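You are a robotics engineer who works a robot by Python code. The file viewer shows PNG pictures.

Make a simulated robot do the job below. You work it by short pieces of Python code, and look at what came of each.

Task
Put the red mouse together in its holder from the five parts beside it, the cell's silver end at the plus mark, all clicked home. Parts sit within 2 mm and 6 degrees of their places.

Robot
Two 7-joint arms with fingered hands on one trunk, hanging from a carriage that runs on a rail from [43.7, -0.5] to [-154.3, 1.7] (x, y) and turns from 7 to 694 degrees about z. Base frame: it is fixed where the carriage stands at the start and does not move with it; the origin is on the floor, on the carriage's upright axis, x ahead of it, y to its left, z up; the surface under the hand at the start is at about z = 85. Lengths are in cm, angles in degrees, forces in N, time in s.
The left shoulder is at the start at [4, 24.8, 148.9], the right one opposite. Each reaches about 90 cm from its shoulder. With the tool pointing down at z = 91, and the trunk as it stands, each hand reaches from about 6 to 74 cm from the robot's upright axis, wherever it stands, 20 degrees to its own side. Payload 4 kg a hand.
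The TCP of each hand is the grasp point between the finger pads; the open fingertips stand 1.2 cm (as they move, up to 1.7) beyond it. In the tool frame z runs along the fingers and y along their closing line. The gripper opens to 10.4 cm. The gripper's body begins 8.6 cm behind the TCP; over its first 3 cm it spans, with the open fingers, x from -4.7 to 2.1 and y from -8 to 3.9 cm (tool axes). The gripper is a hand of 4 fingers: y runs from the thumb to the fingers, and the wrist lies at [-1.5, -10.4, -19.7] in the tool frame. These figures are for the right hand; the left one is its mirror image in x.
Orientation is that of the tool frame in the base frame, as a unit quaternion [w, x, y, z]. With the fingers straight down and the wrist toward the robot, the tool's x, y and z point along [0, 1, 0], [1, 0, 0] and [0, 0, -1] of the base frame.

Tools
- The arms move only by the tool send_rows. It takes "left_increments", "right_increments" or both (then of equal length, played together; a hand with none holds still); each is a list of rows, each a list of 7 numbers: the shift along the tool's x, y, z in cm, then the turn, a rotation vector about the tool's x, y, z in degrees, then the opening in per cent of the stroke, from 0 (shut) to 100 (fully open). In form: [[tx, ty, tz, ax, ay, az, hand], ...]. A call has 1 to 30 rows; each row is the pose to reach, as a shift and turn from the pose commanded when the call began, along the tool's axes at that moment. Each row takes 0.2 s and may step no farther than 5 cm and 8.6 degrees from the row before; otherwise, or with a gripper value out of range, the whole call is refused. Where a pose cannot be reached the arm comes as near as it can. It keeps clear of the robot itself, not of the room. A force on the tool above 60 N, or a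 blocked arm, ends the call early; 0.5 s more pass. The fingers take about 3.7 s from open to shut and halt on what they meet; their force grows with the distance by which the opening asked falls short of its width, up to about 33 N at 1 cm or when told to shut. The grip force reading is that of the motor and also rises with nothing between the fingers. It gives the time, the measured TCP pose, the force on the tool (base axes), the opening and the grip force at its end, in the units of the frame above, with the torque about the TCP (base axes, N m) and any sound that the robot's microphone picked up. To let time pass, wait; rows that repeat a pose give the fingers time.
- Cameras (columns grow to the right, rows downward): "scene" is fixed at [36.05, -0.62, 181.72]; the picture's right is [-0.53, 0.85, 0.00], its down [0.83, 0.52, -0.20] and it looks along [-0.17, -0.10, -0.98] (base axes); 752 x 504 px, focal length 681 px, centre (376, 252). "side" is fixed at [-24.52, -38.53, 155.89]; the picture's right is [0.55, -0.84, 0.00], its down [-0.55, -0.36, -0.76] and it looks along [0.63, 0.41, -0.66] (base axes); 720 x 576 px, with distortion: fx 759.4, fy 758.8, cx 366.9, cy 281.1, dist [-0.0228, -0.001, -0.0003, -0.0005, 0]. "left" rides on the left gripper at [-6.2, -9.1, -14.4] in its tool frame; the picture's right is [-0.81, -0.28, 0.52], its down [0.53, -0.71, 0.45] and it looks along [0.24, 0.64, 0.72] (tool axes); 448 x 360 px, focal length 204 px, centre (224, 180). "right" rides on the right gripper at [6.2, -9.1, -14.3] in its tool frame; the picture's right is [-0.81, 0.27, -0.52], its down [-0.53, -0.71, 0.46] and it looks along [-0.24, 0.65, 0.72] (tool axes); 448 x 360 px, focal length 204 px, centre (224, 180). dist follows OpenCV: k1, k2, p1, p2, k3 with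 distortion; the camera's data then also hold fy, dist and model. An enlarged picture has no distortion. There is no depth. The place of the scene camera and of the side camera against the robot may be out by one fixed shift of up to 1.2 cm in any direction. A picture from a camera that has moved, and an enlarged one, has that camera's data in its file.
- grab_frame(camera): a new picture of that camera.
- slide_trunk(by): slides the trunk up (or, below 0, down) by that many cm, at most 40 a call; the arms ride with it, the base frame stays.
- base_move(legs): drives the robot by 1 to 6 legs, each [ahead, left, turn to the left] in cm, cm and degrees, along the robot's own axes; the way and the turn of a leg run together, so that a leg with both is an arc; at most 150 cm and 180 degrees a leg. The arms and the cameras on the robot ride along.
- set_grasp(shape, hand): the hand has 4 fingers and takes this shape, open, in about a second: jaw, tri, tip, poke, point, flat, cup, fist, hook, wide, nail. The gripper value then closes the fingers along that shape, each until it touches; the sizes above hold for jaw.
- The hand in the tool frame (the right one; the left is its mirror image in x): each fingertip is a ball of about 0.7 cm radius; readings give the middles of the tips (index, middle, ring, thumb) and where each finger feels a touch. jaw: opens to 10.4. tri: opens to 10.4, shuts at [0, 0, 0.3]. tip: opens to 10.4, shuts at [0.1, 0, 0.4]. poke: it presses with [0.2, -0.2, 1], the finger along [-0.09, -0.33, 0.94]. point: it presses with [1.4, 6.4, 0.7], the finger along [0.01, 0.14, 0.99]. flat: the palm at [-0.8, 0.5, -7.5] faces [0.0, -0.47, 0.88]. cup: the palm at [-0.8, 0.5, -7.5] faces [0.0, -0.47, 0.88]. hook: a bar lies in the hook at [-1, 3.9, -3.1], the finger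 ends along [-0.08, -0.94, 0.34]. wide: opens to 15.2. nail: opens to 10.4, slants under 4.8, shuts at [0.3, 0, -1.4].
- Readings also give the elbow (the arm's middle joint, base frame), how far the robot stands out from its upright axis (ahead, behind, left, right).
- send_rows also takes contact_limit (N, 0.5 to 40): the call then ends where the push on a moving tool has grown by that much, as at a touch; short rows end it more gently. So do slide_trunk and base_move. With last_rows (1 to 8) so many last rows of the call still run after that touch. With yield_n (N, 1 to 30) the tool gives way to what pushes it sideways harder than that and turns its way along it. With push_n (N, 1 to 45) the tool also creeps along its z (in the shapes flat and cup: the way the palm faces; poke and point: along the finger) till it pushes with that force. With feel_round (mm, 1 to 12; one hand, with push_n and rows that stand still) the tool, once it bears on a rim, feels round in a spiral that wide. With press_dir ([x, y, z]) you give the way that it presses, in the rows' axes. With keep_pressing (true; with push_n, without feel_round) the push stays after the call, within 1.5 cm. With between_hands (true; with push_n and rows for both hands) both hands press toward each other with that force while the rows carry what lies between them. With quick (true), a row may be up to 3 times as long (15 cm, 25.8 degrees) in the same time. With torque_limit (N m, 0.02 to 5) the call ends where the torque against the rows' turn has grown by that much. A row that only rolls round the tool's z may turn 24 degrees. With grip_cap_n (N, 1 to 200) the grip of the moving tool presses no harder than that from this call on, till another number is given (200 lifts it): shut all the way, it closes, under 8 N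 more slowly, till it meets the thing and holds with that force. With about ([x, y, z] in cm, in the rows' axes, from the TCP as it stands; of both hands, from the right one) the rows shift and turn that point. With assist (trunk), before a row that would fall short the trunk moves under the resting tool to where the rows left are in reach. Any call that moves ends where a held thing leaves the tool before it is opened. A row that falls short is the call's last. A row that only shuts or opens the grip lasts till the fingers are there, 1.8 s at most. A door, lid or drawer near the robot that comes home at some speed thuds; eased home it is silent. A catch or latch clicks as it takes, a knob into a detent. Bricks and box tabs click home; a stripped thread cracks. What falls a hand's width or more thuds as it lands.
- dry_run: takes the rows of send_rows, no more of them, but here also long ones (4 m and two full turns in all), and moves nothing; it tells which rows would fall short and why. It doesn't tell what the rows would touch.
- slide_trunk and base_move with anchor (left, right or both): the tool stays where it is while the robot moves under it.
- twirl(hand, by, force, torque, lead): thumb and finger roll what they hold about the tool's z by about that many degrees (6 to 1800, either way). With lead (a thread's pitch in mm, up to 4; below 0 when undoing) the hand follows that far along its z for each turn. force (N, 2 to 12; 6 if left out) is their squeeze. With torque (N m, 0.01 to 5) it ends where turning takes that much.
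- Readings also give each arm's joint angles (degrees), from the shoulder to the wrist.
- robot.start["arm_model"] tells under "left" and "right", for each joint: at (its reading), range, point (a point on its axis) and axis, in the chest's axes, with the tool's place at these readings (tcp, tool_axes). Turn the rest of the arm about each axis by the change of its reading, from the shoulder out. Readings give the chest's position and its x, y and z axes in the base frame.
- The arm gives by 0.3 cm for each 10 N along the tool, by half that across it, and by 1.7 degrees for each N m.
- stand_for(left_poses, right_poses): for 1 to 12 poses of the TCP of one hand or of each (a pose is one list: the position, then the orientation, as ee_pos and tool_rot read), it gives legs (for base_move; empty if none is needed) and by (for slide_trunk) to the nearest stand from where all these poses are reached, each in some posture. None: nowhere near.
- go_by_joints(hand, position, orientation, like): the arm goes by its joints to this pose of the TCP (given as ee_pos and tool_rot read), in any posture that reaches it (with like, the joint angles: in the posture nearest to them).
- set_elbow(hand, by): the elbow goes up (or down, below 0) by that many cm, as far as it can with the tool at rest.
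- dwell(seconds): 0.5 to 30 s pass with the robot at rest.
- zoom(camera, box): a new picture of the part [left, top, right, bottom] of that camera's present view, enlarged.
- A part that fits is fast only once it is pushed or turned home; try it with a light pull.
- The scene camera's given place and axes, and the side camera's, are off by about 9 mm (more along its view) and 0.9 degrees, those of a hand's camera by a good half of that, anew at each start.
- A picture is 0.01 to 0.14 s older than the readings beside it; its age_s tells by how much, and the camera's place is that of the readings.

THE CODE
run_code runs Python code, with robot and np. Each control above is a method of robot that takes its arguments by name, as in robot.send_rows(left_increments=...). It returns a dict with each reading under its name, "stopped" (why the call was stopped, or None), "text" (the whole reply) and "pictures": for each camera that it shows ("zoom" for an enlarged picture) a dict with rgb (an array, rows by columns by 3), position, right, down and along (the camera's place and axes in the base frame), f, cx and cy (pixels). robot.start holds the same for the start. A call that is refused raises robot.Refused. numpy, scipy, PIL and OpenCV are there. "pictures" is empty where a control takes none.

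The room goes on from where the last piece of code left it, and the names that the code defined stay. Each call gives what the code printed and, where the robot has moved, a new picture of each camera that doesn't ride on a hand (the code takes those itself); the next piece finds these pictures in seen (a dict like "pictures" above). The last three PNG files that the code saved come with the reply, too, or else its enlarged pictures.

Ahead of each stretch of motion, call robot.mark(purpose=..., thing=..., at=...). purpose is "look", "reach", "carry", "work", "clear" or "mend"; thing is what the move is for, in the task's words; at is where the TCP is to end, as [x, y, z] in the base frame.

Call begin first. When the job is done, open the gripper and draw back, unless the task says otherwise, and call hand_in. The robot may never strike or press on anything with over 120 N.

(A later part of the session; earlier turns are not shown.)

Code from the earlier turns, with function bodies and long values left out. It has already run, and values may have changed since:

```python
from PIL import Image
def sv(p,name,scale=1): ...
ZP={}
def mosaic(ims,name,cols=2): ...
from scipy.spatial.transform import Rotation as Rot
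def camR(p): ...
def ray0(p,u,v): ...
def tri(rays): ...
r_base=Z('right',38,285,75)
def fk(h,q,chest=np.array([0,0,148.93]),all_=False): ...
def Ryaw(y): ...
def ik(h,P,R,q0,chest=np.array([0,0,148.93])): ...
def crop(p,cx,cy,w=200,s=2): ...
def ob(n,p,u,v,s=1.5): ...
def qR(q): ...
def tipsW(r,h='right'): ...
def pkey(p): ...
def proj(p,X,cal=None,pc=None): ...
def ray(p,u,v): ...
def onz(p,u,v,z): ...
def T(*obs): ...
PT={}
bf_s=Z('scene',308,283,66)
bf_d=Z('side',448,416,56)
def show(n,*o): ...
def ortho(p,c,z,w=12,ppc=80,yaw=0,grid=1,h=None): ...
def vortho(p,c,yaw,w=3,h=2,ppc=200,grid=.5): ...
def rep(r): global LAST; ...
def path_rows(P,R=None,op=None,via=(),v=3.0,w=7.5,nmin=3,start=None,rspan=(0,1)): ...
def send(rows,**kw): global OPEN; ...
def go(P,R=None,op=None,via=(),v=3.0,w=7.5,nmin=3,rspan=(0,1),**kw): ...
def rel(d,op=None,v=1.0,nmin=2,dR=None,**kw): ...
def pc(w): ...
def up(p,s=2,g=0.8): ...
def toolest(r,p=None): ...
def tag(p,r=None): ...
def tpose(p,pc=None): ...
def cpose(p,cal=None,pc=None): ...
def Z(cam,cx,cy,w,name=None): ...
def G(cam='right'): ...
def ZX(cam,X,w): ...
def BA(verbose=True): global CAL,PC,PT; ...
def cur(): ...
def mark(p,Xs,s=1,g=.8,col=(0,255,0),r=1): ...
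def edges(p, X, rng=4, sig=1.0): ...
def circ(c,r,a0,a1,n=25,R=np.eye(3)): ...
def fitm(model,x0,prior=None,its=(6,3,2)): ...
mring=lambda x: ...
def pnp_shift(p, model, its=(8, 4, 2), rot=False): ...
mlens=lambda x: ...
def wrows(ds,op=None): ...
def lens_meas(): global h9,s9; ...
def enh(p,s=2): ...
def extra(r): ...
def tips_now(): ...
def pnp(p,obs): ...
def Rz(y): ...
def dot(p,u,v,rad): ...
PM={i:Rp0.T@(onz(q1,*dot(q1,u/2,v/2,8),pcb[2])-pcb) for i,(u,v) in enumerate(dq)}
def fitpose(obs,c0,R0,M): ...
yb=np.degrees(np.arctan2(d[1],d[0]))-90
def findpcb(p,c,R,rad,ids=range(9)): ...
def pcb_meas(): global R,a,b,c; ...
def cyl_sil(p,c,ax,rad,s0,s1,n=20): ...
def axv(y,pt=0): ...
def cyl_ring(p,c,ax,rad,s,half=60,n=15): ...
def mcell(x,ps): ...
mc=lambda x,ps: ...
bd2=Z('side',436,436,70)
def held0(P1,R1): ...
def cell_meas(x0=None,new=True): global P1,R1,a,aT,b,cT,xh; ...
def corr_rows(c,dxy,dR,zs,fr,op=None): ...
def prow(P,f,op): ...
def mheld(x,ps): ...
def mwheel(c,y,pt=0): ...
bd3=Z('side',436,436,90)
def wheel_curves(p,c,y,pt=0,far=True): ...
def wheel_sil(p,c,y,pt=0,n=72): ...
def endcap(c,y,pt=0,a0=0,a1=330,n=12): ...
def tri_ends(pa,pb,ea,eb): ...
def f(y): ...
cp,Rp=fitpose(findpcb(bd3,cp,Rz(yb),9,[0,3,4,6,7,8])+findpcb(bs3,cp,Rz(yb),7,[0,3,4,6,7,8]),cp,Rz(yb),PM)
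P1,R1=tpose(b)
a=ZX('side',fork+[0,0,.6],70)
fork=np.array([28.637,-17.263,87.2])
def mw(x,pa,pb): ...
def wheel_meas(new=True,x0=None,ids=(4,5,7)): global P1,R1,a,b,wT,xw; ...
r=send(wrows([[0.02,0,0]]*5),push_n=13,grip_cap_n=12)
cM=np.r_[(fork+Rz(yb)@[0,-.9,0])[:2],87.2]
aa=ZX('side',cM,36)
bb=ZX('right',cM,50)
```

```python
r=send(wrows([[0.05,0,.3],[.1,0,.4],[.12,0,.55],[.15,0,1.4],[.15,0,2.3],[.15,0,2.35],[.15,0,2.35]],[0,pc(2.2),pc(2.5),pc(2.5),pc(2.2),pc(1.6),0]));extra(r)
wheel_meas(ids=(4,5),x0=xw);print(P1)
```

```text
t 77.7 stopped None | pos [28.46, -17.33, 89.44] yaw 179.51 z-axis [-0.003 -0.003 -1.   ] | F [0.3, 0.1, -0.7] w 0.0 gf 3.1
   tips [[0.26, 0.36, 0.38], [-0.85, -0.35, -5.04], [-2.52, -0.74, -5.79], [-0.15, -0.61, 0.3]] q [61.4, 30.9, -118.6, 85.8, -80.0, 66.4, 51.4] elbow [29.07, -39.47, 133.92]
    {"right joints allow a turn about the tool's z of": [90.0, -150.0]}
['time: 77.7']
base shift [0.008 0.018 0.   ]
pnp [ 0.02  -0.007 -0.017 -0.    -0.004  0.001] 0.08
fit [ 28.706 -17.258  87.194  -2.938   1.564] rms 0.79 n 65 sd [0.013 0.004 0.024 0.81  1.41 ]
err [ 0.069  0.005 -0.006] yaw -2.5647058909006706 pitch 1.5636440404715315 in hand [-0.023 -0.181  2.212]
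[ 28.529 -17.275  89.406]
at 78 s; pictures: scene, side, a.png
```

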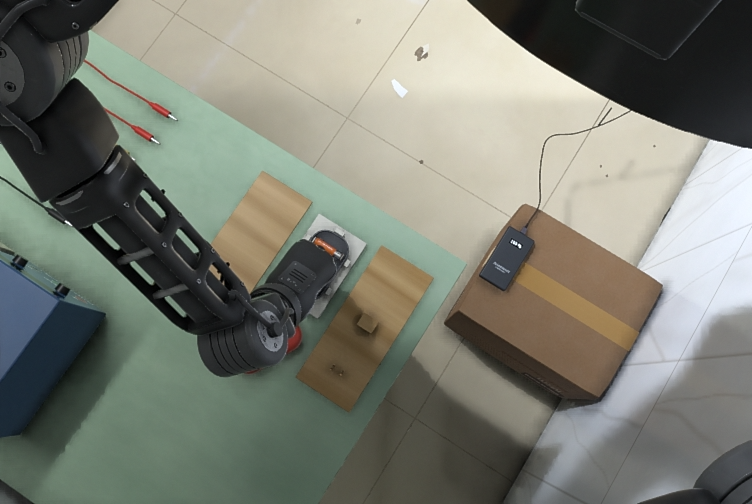

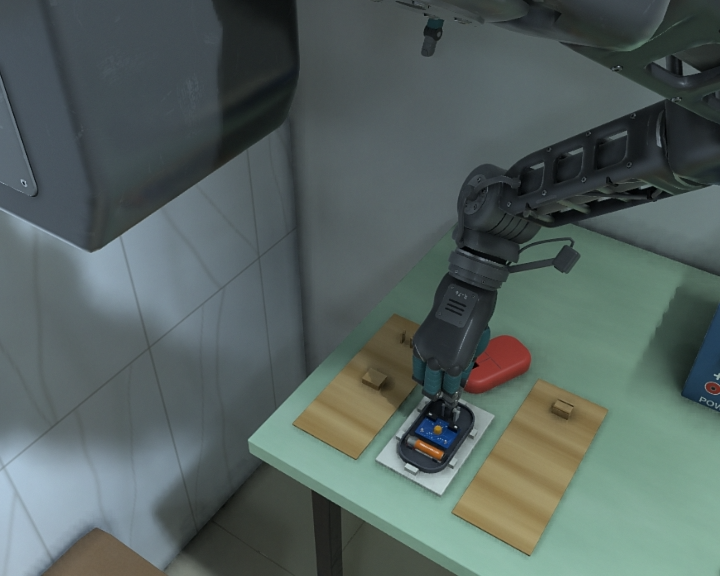

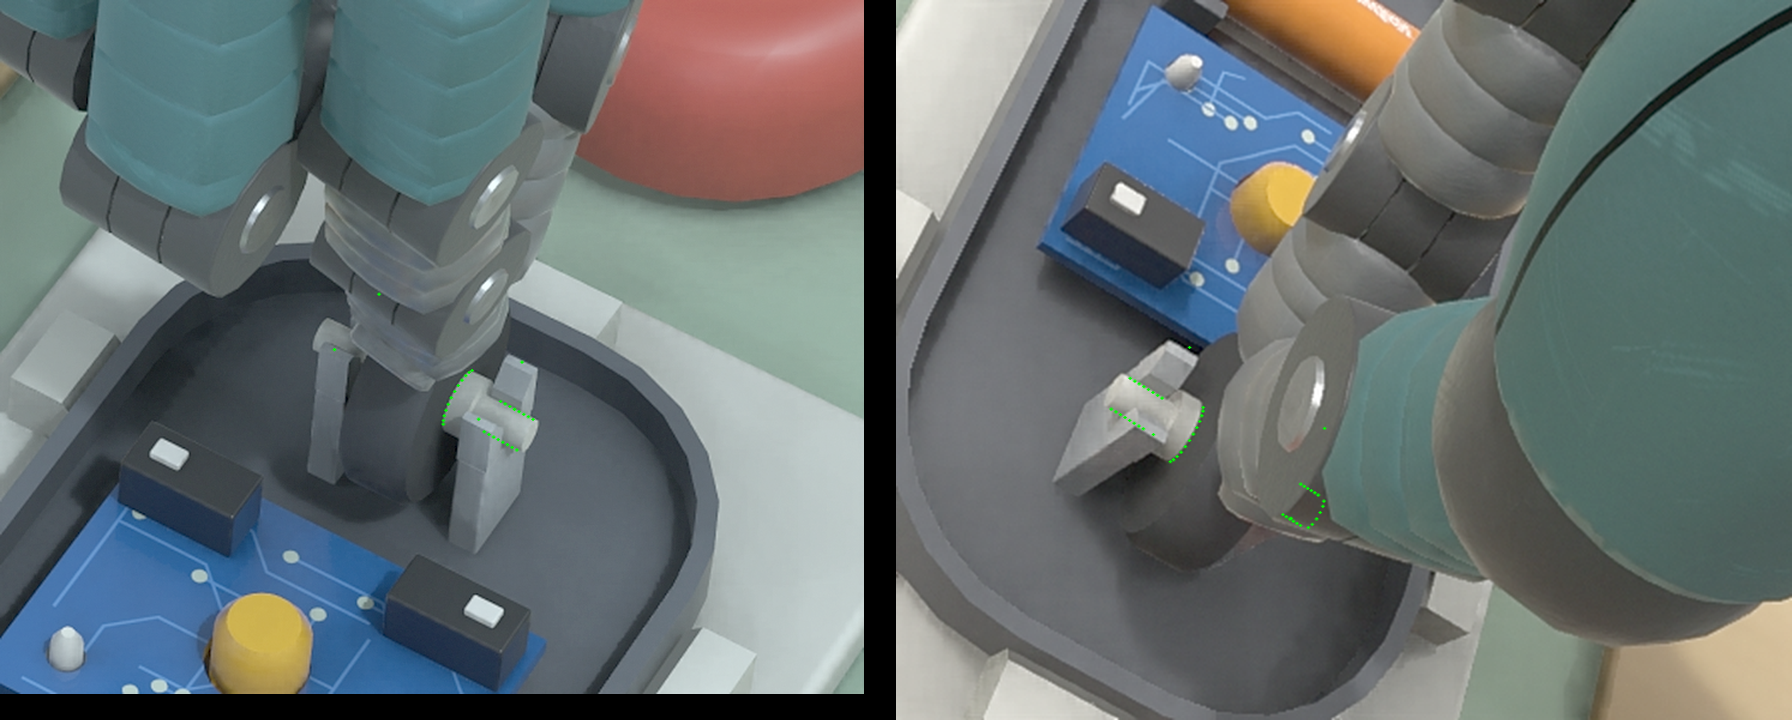

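```python
a_before=a
r=send([[-.05,0,.1,0,0,0,0]]*6,push_n=12);extra(r)
wheel_meas(ids=(4,5),x0=np.r_[fork-[0,0,.05],yb,0]);print(P1)
mosaic([up(a_before,2,.6).crop((450,480,1000,950)),up(a,2,.6).crop((450,480,1000,950))],'b.png')
```

```text
t 79.4 stopped None | pos [28.59, -17.27, 89.25] yaw 179.35 z-axis [-0.001 -0.004 -1.   ] | F [-0.1, -1.1, 11.2] w 0.0 gf 5.0
   tips [[0.31, 0.34, 0.47], [-0.77, -0.48, -5.19], [-2.53, -0.64, -5.93], [-0.2, -0.76, 0.37]] q [60.9, 30.5, -118.5, 84.9, -80.0, 66.4, 51.1] elbow [28.82, -39.2, 133.54]
    {'left_mean force': [0.11, -0.02, -0.07], 'right_mean force': [-0.75, -0.72, 11.7], 'right_touch': [None, None, None, [-0.03, -0.32, 0.52]], "right joints allow a turn about the tool's z of": [90.0, -150.0]}
['time: 79.4']
base shift [0.002 0.044 0.   ]
pnp [ 0.042  0.007 -0.03   0.001 -0.007 -0.   ] 0.11
fit [ 28.681 -17.246  87.134  -1.442  -1.886] rms 0.73 n 51 sd [0.008 0.004 0.013 0.492 0.831]
err [ 0.044  0.017 -0.066] yaw -1.0678514228638636 pitch -1.886321560357856 in hand [-0.036 -0.067  1.936]
[ 28.618 -17.276  89.071]
at 79 s; pictures: scene, side, a.png, b.png
```

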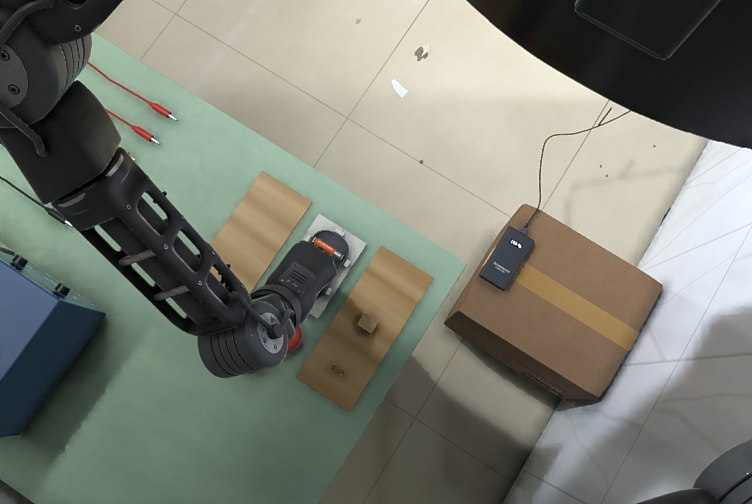

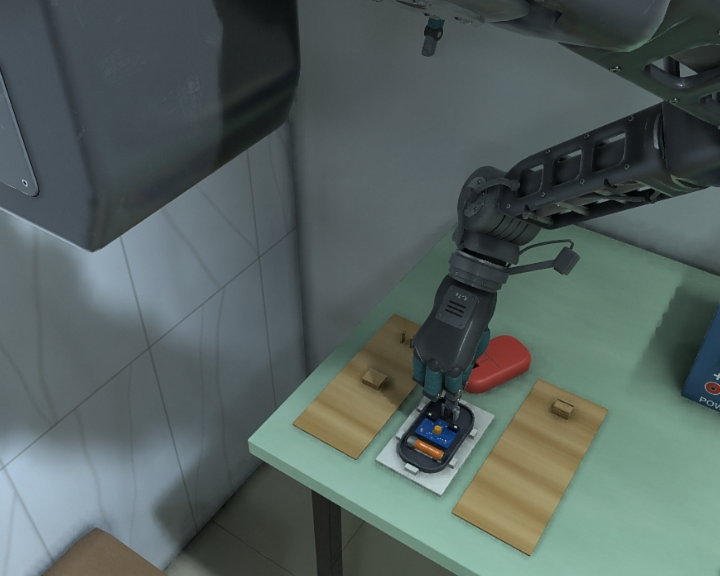

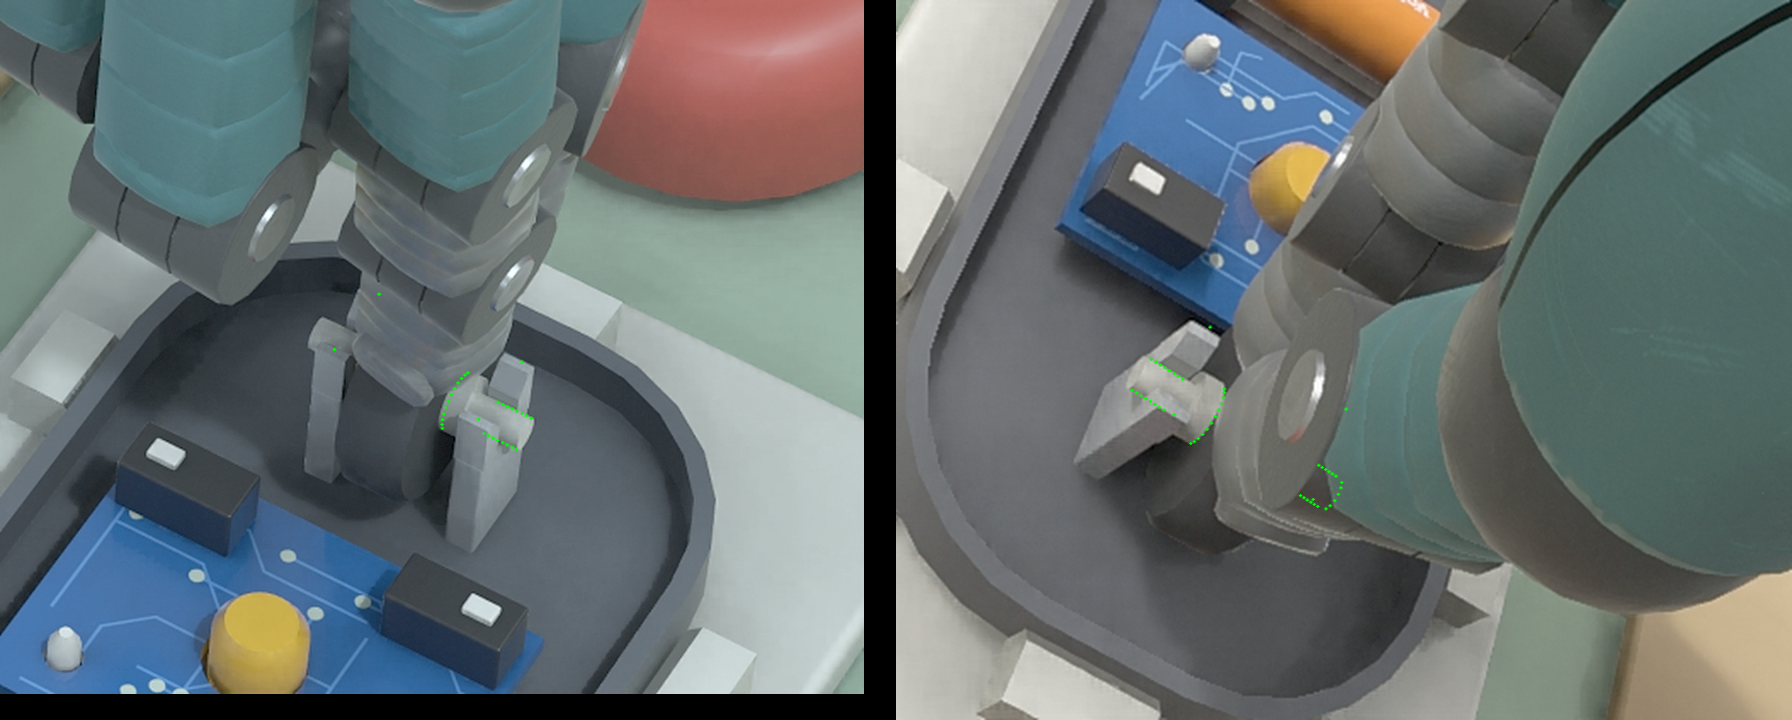

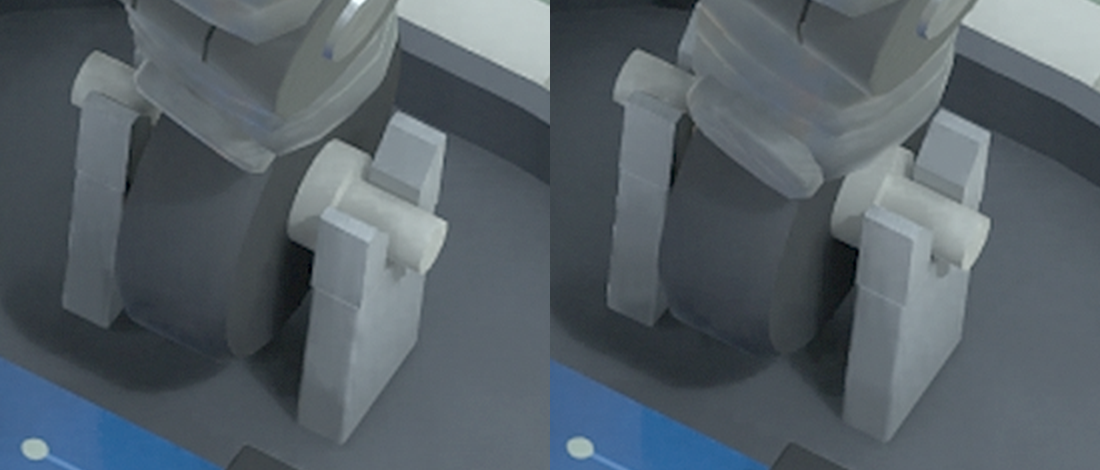

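```python
d=PT['shL2']-PT['shL1'];y1=np.degrees(np.arctan2(d[1],d[0]))+90
sc=np.mean([PT[n] for n in('shS1','shS2','shS3','shS4')],0);d=sc-PT['shT'];y2=np.degrees(np.arctan2(d[1],d[0]));print(y1,y2,np.linalg.norm(d))
ys=(2*y1+y2)/3;Rs0=Rz(ys);cs0=PT['shT']-Rs0@[.2,0,0]
SM={n:Rs0.T@(PT[n]-cs0) for n in ('shT','shL1','shL2','shS1','shS2','shS3','shS4')};print(cs0,SM)
robot.mark(purpose='clear',thing='scroll wheel',at=[30,-17.3,92])
P0,R0=cur();r=go([30,-17.3,92],186,pc(1.5),via=[P0+[0,0,2]],v=2)
ztab=cs0[2]-2.1
robot.mark(purpose='reach',thing='red top shell',at=[float(cs0[0]),float(cs0[1]),float(ztab+1.3)])
r=rep(robot.set_grasp(shape='tri',hand='right'));OPEN=100.
tgt=np.r_[cs0[:2],88.2]
rows=path_rows(tgt,ys+90,pc(7.6),via=[tgt+[0,0,5]],nmin=8);print(robot.dry_run(right_increments=rows)['text'])
r=send(rows)
b=Z('right',226,215,200);P1,R1=tpose(b);print(P1,R1.T@(cs0-P1));a=ZX('side',cs0,130)
def rrect(c,R,z,hl=5.2,hw=2.95,rad=2.3,n=8):
    pts=[]
    for (sx,sy,a0) in ((1,1,0),(-1,1,90),(-1,-1,180),(1,-1,270)): pts+=list(circ([sx*(hl-rad),sy*(hw-rad),z],rad,a0,a0+90,n))
    for sy in(1,-1): pts+=[[x,sy*hw,z] for x in np.linspace(-2.4,2.4,9)]
    return c+np.array(pts)@R.T
mosaic([mark(a,[PT[n] for n in SM]+[rrect(cs0,Rs0,-1.8)],1.2,.7),mark(b,[PT[n] for n in SM]+[rrect(cs0,Rs0,-1.8)],2,.7)],'a.png')
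bd4=Z('side',436,436,110);bs4=Z('scene',318,266,130);mosaic([bd4['rgb'],bs4['rgb']],'b.png')
Image.fromarray(mark(ZP['shell'][1],[rrect(cs0,Rs0,-1.8)],2,.7)).save('c.png')
```

```text
153.2510613938678 153.03446483733435 2.888259966494532
[ 38.716 -17.571  87.025] {'shT': array([0.2, 0. , 0. ]), 'shL1': array([ 0.184,  2.092, -0.002]), 'shL2': array([ 0.189, -2.099, -0.001]), 'shS1': array([ 2.134,  0.442, -0.001]), 'shS2': array([ 4.044,  0.446, -0.003]), 'shS3': array([ 4.04 , -0.456, -0.002]), 'shS4': array([ 2.135, -0.461, -0.001])}
t 80.5 stopped None | pos [29.94, -17.34, 91.91] yaw -174.00 z-axis [ 0.006  0.003 -1.   ] | F [0.3, -0.2, -0.9] w 1.23 gf 0.1
   tips [[0.06, 1.37, 0.31], [-0.87, -0.42, -4.64], [-2.54, -0.73, -5.54], [0.02, -1.5, 0.3]] q [64.6, 30.5, -118.7, 87.9, -81.0, 70.5, 48.8] elbow [29.75, -39.07, 134.97]
    {"right joints allow a turn about the tool's z of": [100.0, -140.0]}
t 81.6 stopped None | pos [29.92, -17.32, 91.89] yaw -174.00 z-axis [ 0.006  0.003 -1.   ] | F [1.0, -0.2, -0.7] w 9.51 gf 0.2
   tips [[0.82, 5.39, 0.38], [-0.93, 5.28, 0.58], [-2.54, -0.73, -5.54], [-0.02, -5.8, 0.2]] q [64.5, 30.4, -118.8, 87.9, -81.0, 70.5, 48.8] elbow [30.07, -38.89, 135.12]
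every row is in reach
right fingertips at the last pose, as now bent (base frame): [[37.1, -22.8, 87.8], [35.5, -22.4, 87.8], [36.9, -15.9, 93.7], [41.5, -12.3, 88.0]]
t 84.3 stopped None | pos [38.95, -17.66, 88.24] yaw -116.71 z-axis [-0.008 -0.    -1.   ] | F [0.0, 0.5, -1.8] w 7.83 gf 0.0
   tips [[0.92, 4.67, 0.43], [-0.88, 4.43, 0.38], [-2.52, -0.73, -5.62], [-0.03, -4.44, 0.37]] q [65.8, 12.0, -128.2, 70.4, -97.8, 80.0, 6.6] elbow [32.67, -29.4, 134.18]
    {"right joints allow a turn about the tool's z of": [360.0, -90.0]}
[ 38.9   -17.587  88.107] [-0.165  0.065  1.083]
at 84 s; pictures: scene, side, a.png, b.png, c.png
```

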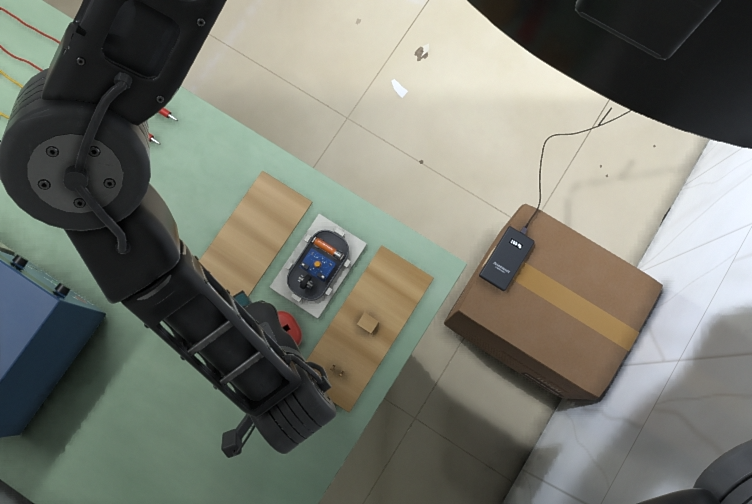

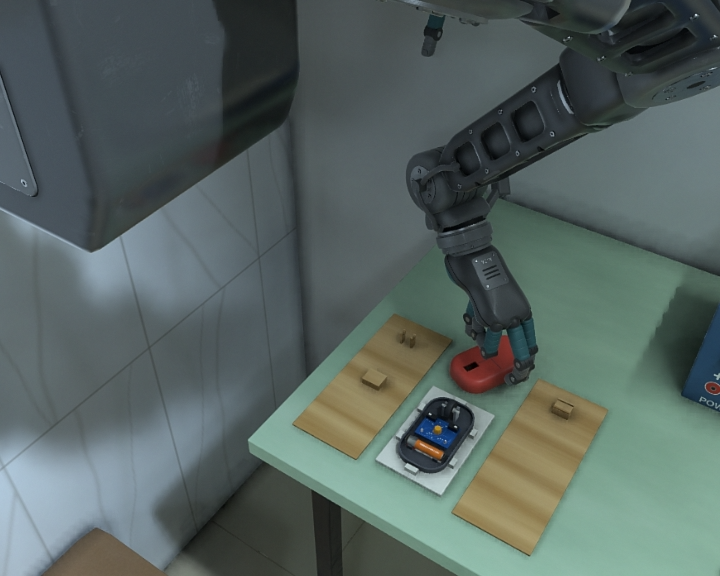

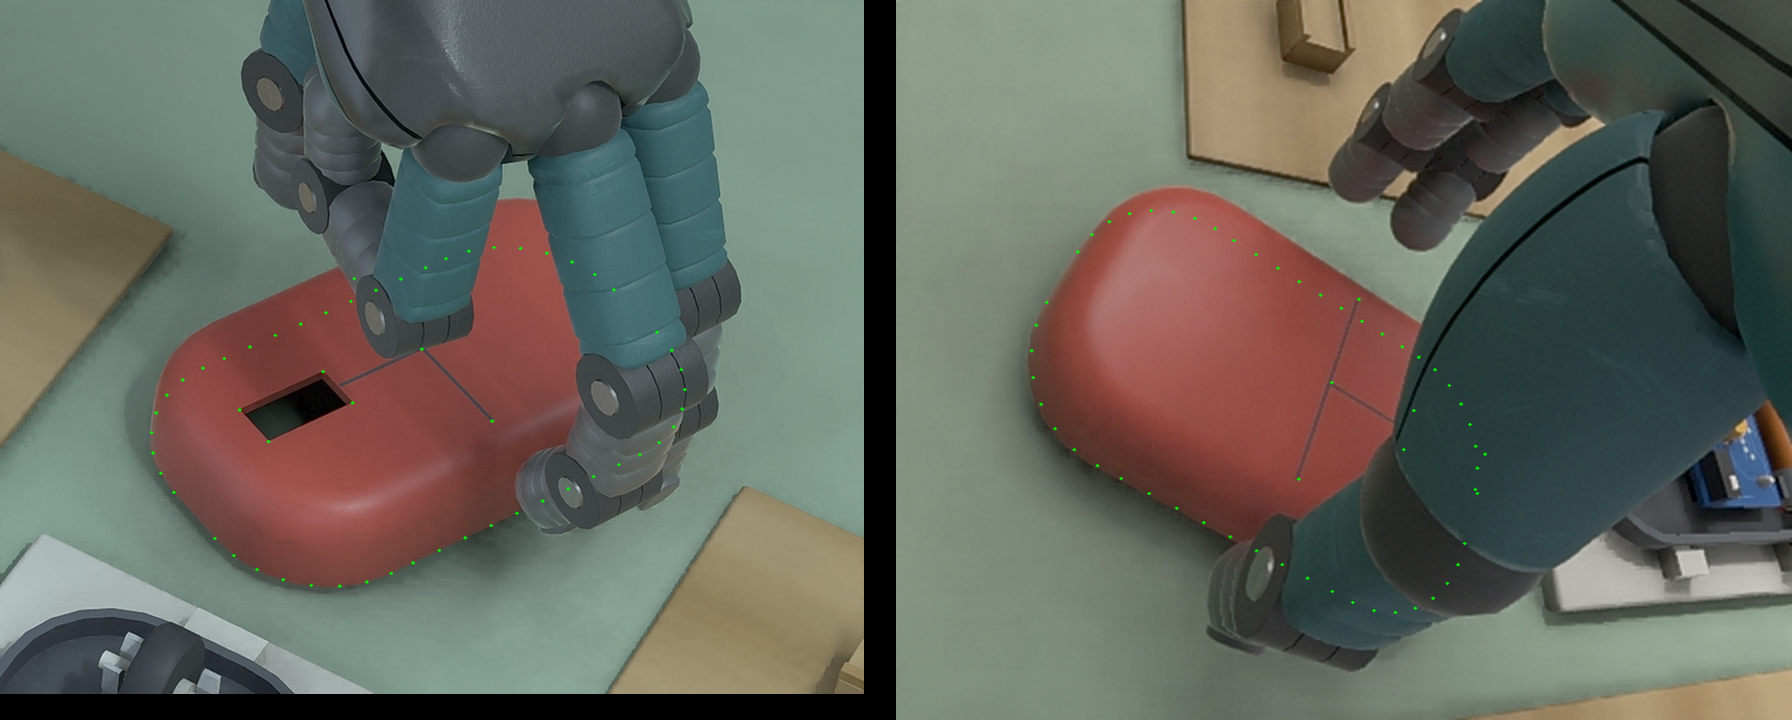

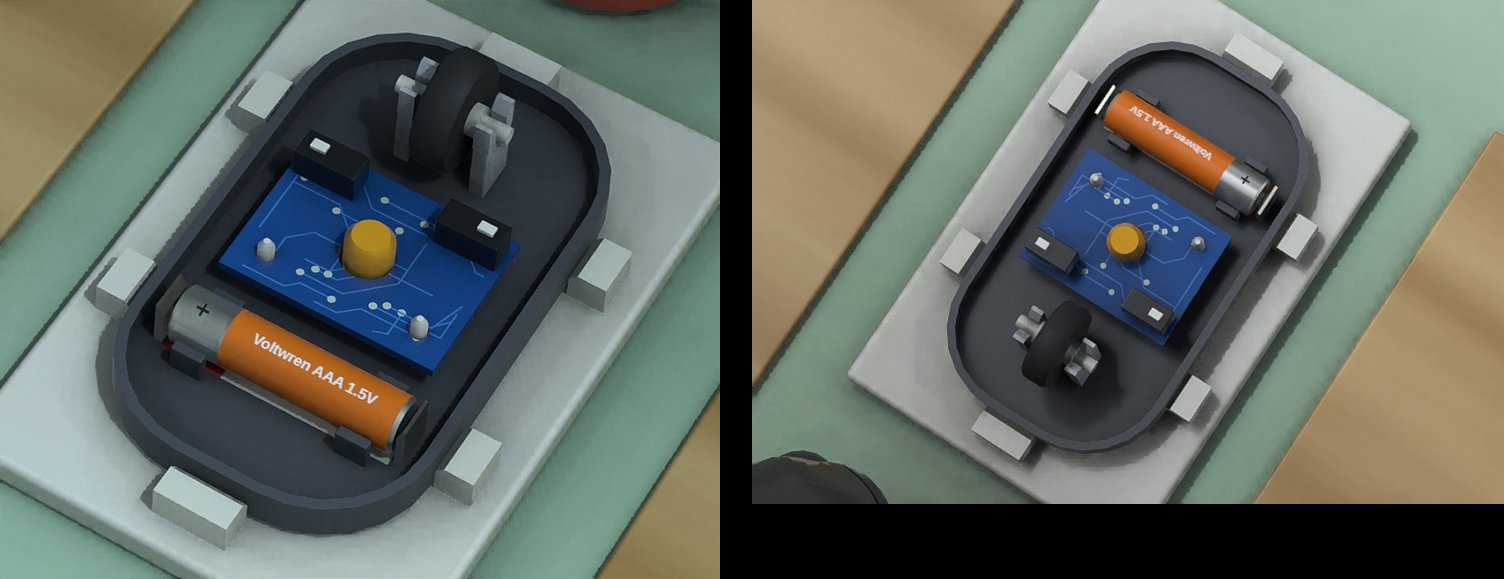

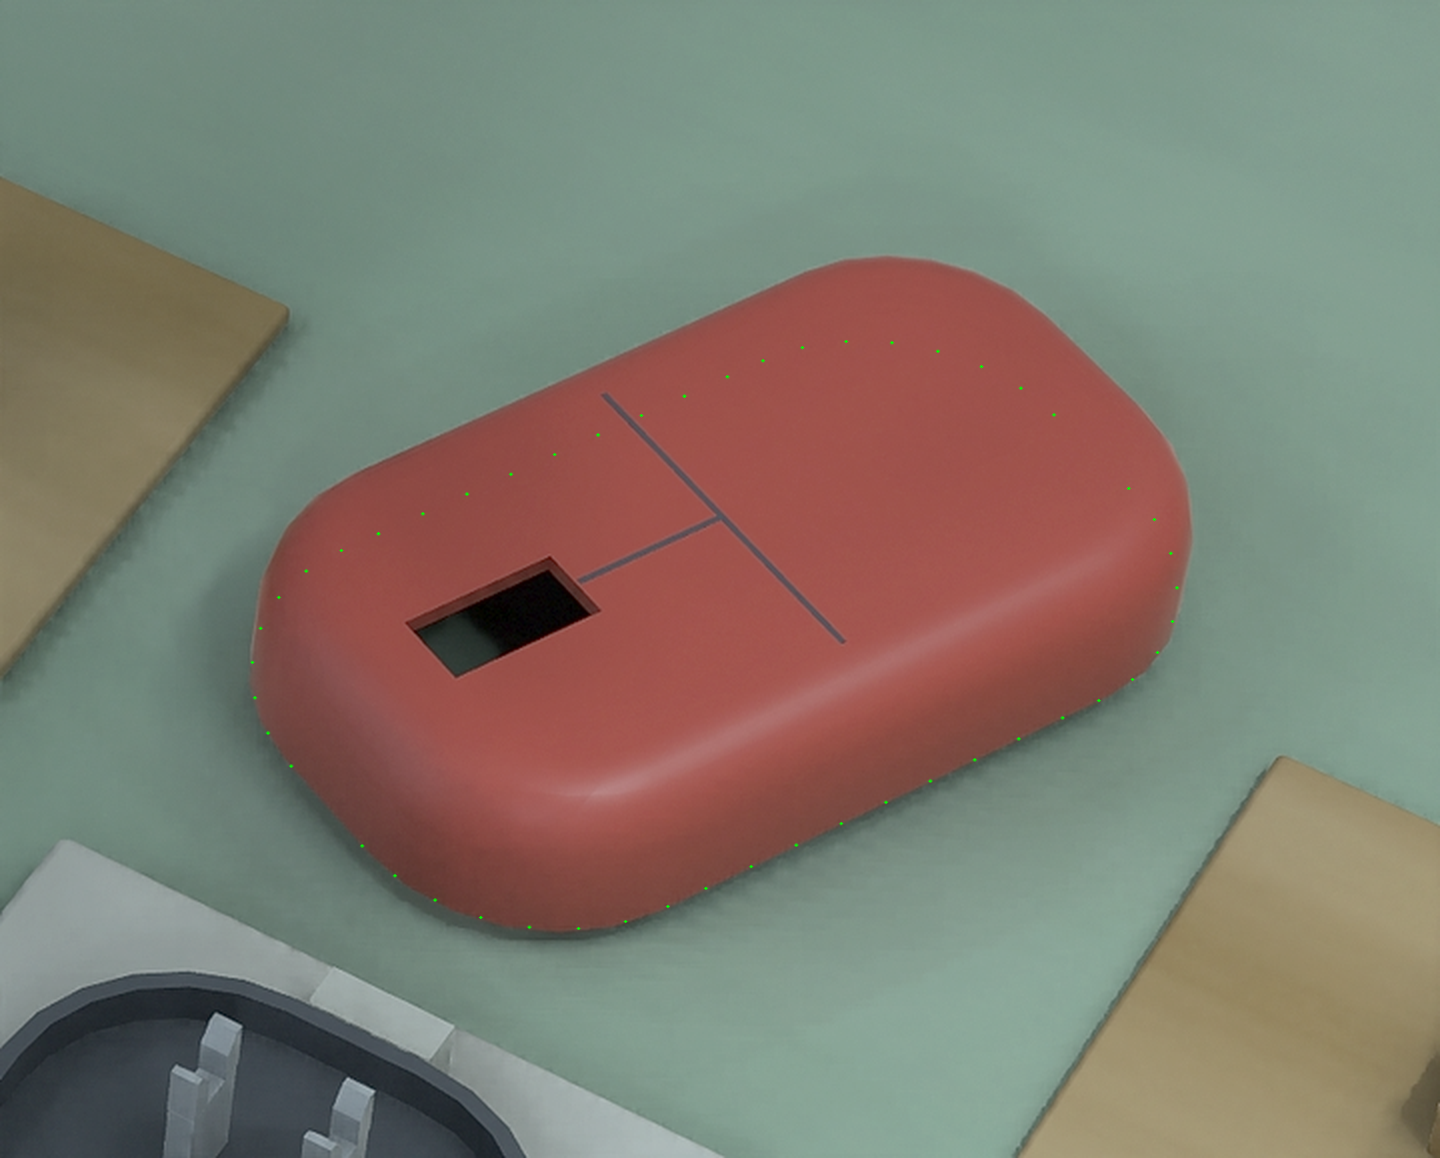

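```python
e=np.array([-.15,.03,1.82])
r=send([[*map(float,e*t),0,0,0,o] for t,o in ((.25,pc(7.6)),(.65,pc(7.3)),(1,pc(6.9)),(1,0),(1,0))],grip_cap_n=12);extra(r)
b=Z('right',216,215,130);P1,R1=tpose(b);print(P1,R1.T@(cs0-P1));a=ZX('side',cs0,130)
mosaic([mark(a,[PT[n] for n in SM]+[rrect(cs0,Rs0,-1.8)],1.2,.7),mark(b,[PT[n] for n in SM]+[rrect(cs0,Rs0,-1.8)],2,.7)],'a.png')
def side_line(c,R,z,y,x0=-2.6,x1=2.6,n=20): return c+np.c_[np.linspace(x0,x1,n),np.full(n,y),np.full(n,z)]@R.T
def end_line(c,R,z,x,n=8,w=.5): return c+np.c_[np.full(n,x),np.linspace(-w,w,n),np.full(n,z)]@R.T
def mbase(x):
    c=x[:3];R=Rz(x[3]);hw,hl,iw,il=x[4:8]
    return [(bs4,side_line(c,R,0,-hw,-1.7,1.7)),(bs4,side_line(c,R,0,iw,-1.7,2.6)),(bs4,end_line(c,R,0,-hl)),(bs4,end_line(c,R,0,il)),(bs4,side_line(c,R,0,-iw,-1.7,2.6)),
            (bd4,side_line(c,R,0,hw,-1.7,1.5)),(bd4,side_line(c,R,0,-iw,-1.5,2.6)),(bd4,side_line(c,R,0,iw,-1.5,.7)),(bd4,end_line(c,R,0,-il)),(bd4,end_line(c,R,0,-hl)),(bd4,side_line(c,R,0,-hw))]
xb=fitm(mbase,[25.53,-17.25,86.28,yb,2.95,5.2,2.75,5.0],its=(4,3,2))
cp,Rp_=fitpose(findpcb(bd4,cp,Rz(yb),8,[0,3,4,6,7,8])+findpcb(bs4,cp,Rz(yb),6,[0,3,4,6,7,8]),cp,Rz(yb),PM)
mosaic([mark(p,[X for q,X in mbase(xb) if q is p],1.3,.6) for p in (bd4,bs4)],'b.png')
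```

```text
t 87.0 stopped None | pos [38.6, -17.54, 86.3] yaw -116.96 z-axis [-0.006 -0.001 -1.   ] | F [0.2, -0.4, -0.4] w 5.28 gf 12.3
   tips [[0.79, 3.38, 0.38], [-0.85, 3.4, 0.38], [-2.53, -0.75, -6.26], [-0.02, -3.52, 0.26]] q [60.0, 12.6, -122.3, 66.3, -103.8, 82.2, 4.8] elbow [31.35, -29.18, 131.27]
    {'left_mean force': [0.0, 0.25, -0.04], 'right_mean force': [0.12, -0.23, -0.46], 'right_touch': [[0.83, 2.85, 0.47], [-0.9, 2.87, 0.34], None, [-0.04, -2.95, 0.29]], "right joints allow a turn about the tool's z of": [170.0, -90.0]}
['time: 87.0']
[ 38.567 -17.488  86.241] [ 0.166  0.009 -0.785]
fit [ 25.53  -17.224  86.274  -0.123   2.957   5.215   2.748   5.002] rms 0.31 n 172 sd [0.002 0.001 0.003 0.028 0.001 0.003 0.001 0.002]
pose [ 25.526 -17.232  86.372] ypr [0.004 0.424 0.583] rms 0.63 sd [0.005 0.004 0.011 0.894 0.517 0.217]
at 87 s; pictures: scene, side, a.png, b.png
```

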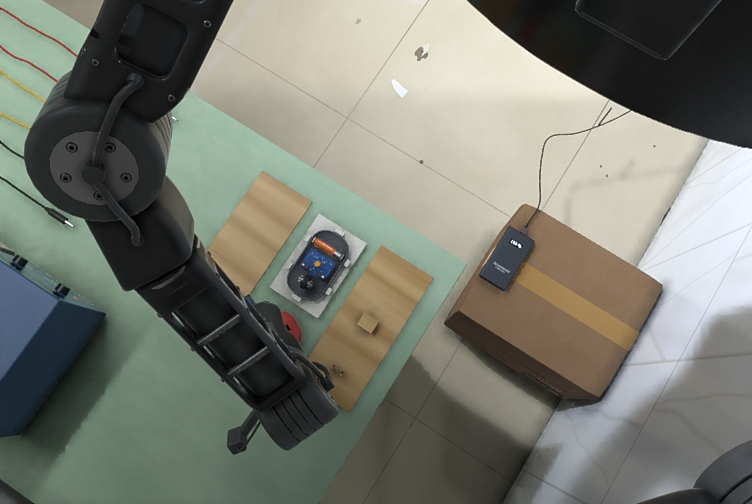

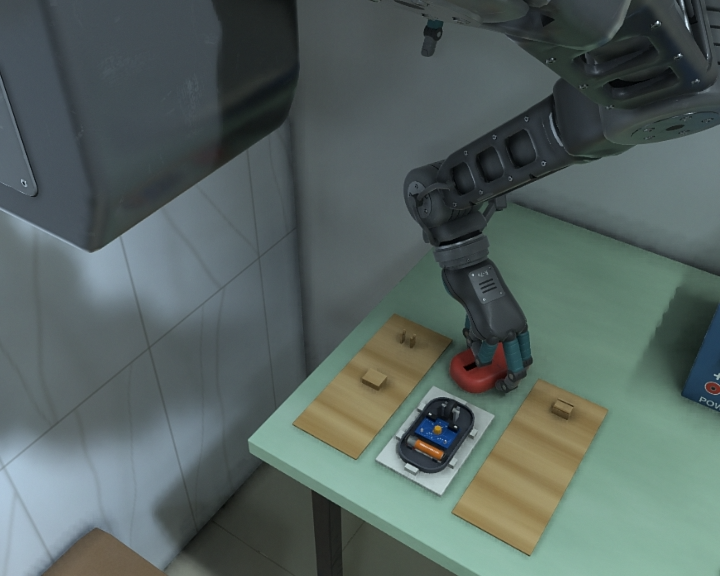

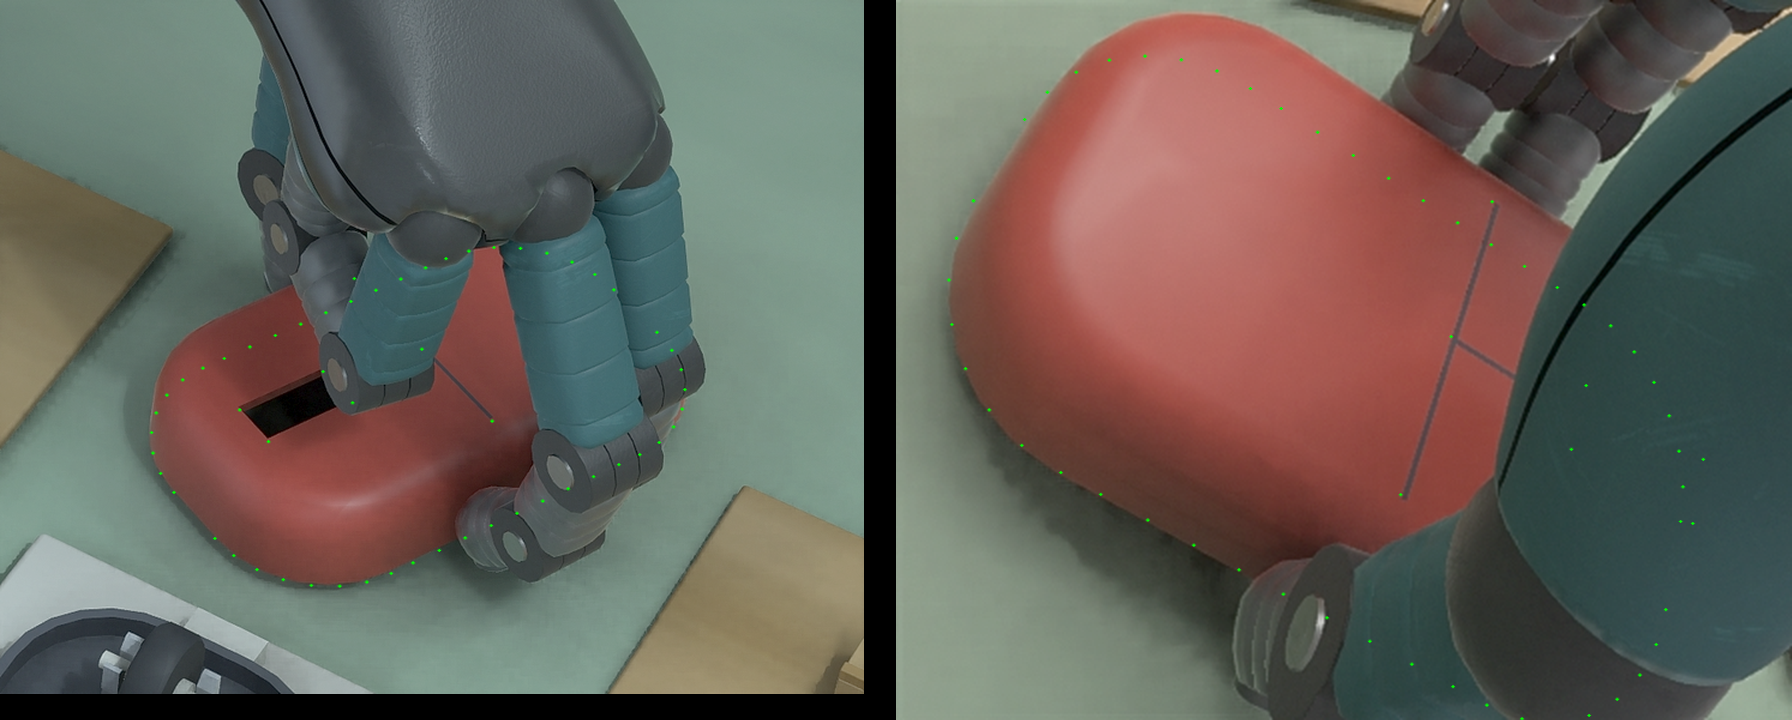

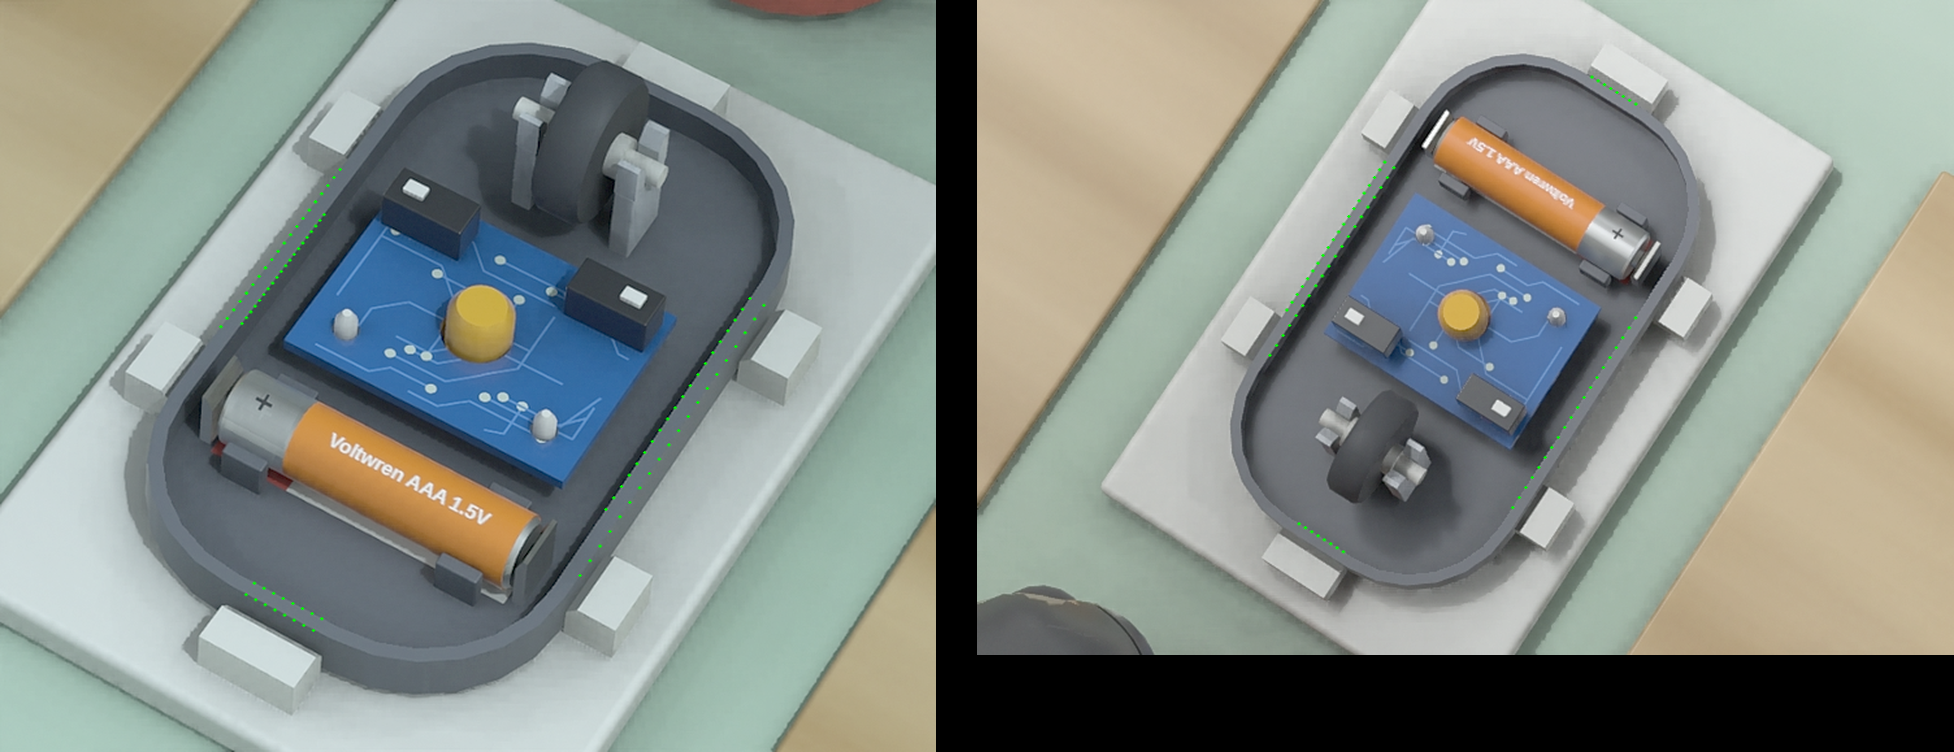

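```python
cB=xb[:3].copy();yB=xb[3];RB=Rz(yB);seat=cB+[0,0,1.8]
sT=np.array([.12,-.03,-.78]);RsT=R1.T@Rs0
Rt=RB@RsT.T;Pt=seat+[0,0,1.1]-Rt@sT
robot.mark(purpose='carry',thing='red top shell, onto the mouse base',at=[float(Pt[0]),float(Pt[1]),float(Pt[2]-1.1)])
rv=Rot.from_matrix(R1.T@Rt).as_rotvec(degrees=True);N=28;rows=[]
def ss(t): t=np.clip(t,0,1);return t*t*(3-2*t)
def tr(t,a=.12):
    t=np.clip(t,0,1);vm=1/(1-a);return vm*t*t/(2*a) if t<a else 1-vm*(1-t)**2/(2*a) if t>1-a else vm*(t-a/2)
for k in range(1,N+1):
    u=ss((k-3)/20);f=tr((k-1)/23);z=P1[2]+(91.2-P1[2])*ss(k/6)+(Pt[2]-91.2)*ss((k-22)/6)
    X=np.r_[P1[:2]+(Pt-P1)[:2]*u,z];rows.append([float(v) for v in (*(R1.T@(X-P1)),*(rv*f),0)])
t=robot.dry_run(right_increments=rows)['text'];print(rv,t)
if t.startswith('every'):
    r=send(rows);extra(r)
    b=Z('right',206,215,150);P1,R1=tpose(b);c=P1+R1@sT;R=R1@RsT;print(c-seat,Rot.from_matrix(R).as_euler('ZYX',degrees=True));a=ZX('side',seat-[0,0,.5],115);s=ZX('scene',seat,130)
    pts=[c+R@SM[n] for n in SM]+[rrect(c,R,-1.8)]
    mosaic([mark(a,pts,1.2,.7),mark(b,pts,2,.7),mark(s,pts,1.2,.7)],'a.png')
```

```text
[  0.891  -0.446 153.299] every row is in reach
right fingertips at the last pose, as now bent (base frame): [[25.0, -13.9, 88.1], [26.7, -13.9, 88.1], [28.2, -18.0, 94.8], [25.7, -20.8, 88.2]]
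t 92.9 stopped None | pos [25.67, -17.11, 88.39] yaw 89.89 z-axis [ 0.006  0.006 -1.   ] | F [0.5, -0.3, 0.0] w 5.25 gf 12.4
   tips [[0.79, 3.38, 0.38], [-0.85, 3.4, 0.38], [-2.45, -0.43, -6.52], [-0.02, -3.52, 0.26]] q [40.3, 56.9, -103.5, 102.8, -97.3, 17.6, 121.6] elbow [16.78, -50.32, 133.07]
    {'right_touch': [[0.79, 2.95, 0.44], [-0.93, 2.89, 0.5], None, [-0.06, -2.91, 0.27]], "right joints allow a turn about the tool's z of": [0.0, -230.0]}
['time: 92.9']
[-0.     0.003  1.127] [ 0.078 -0.086  0.074]
at 93 s; pictures: scene, side, a.png
```

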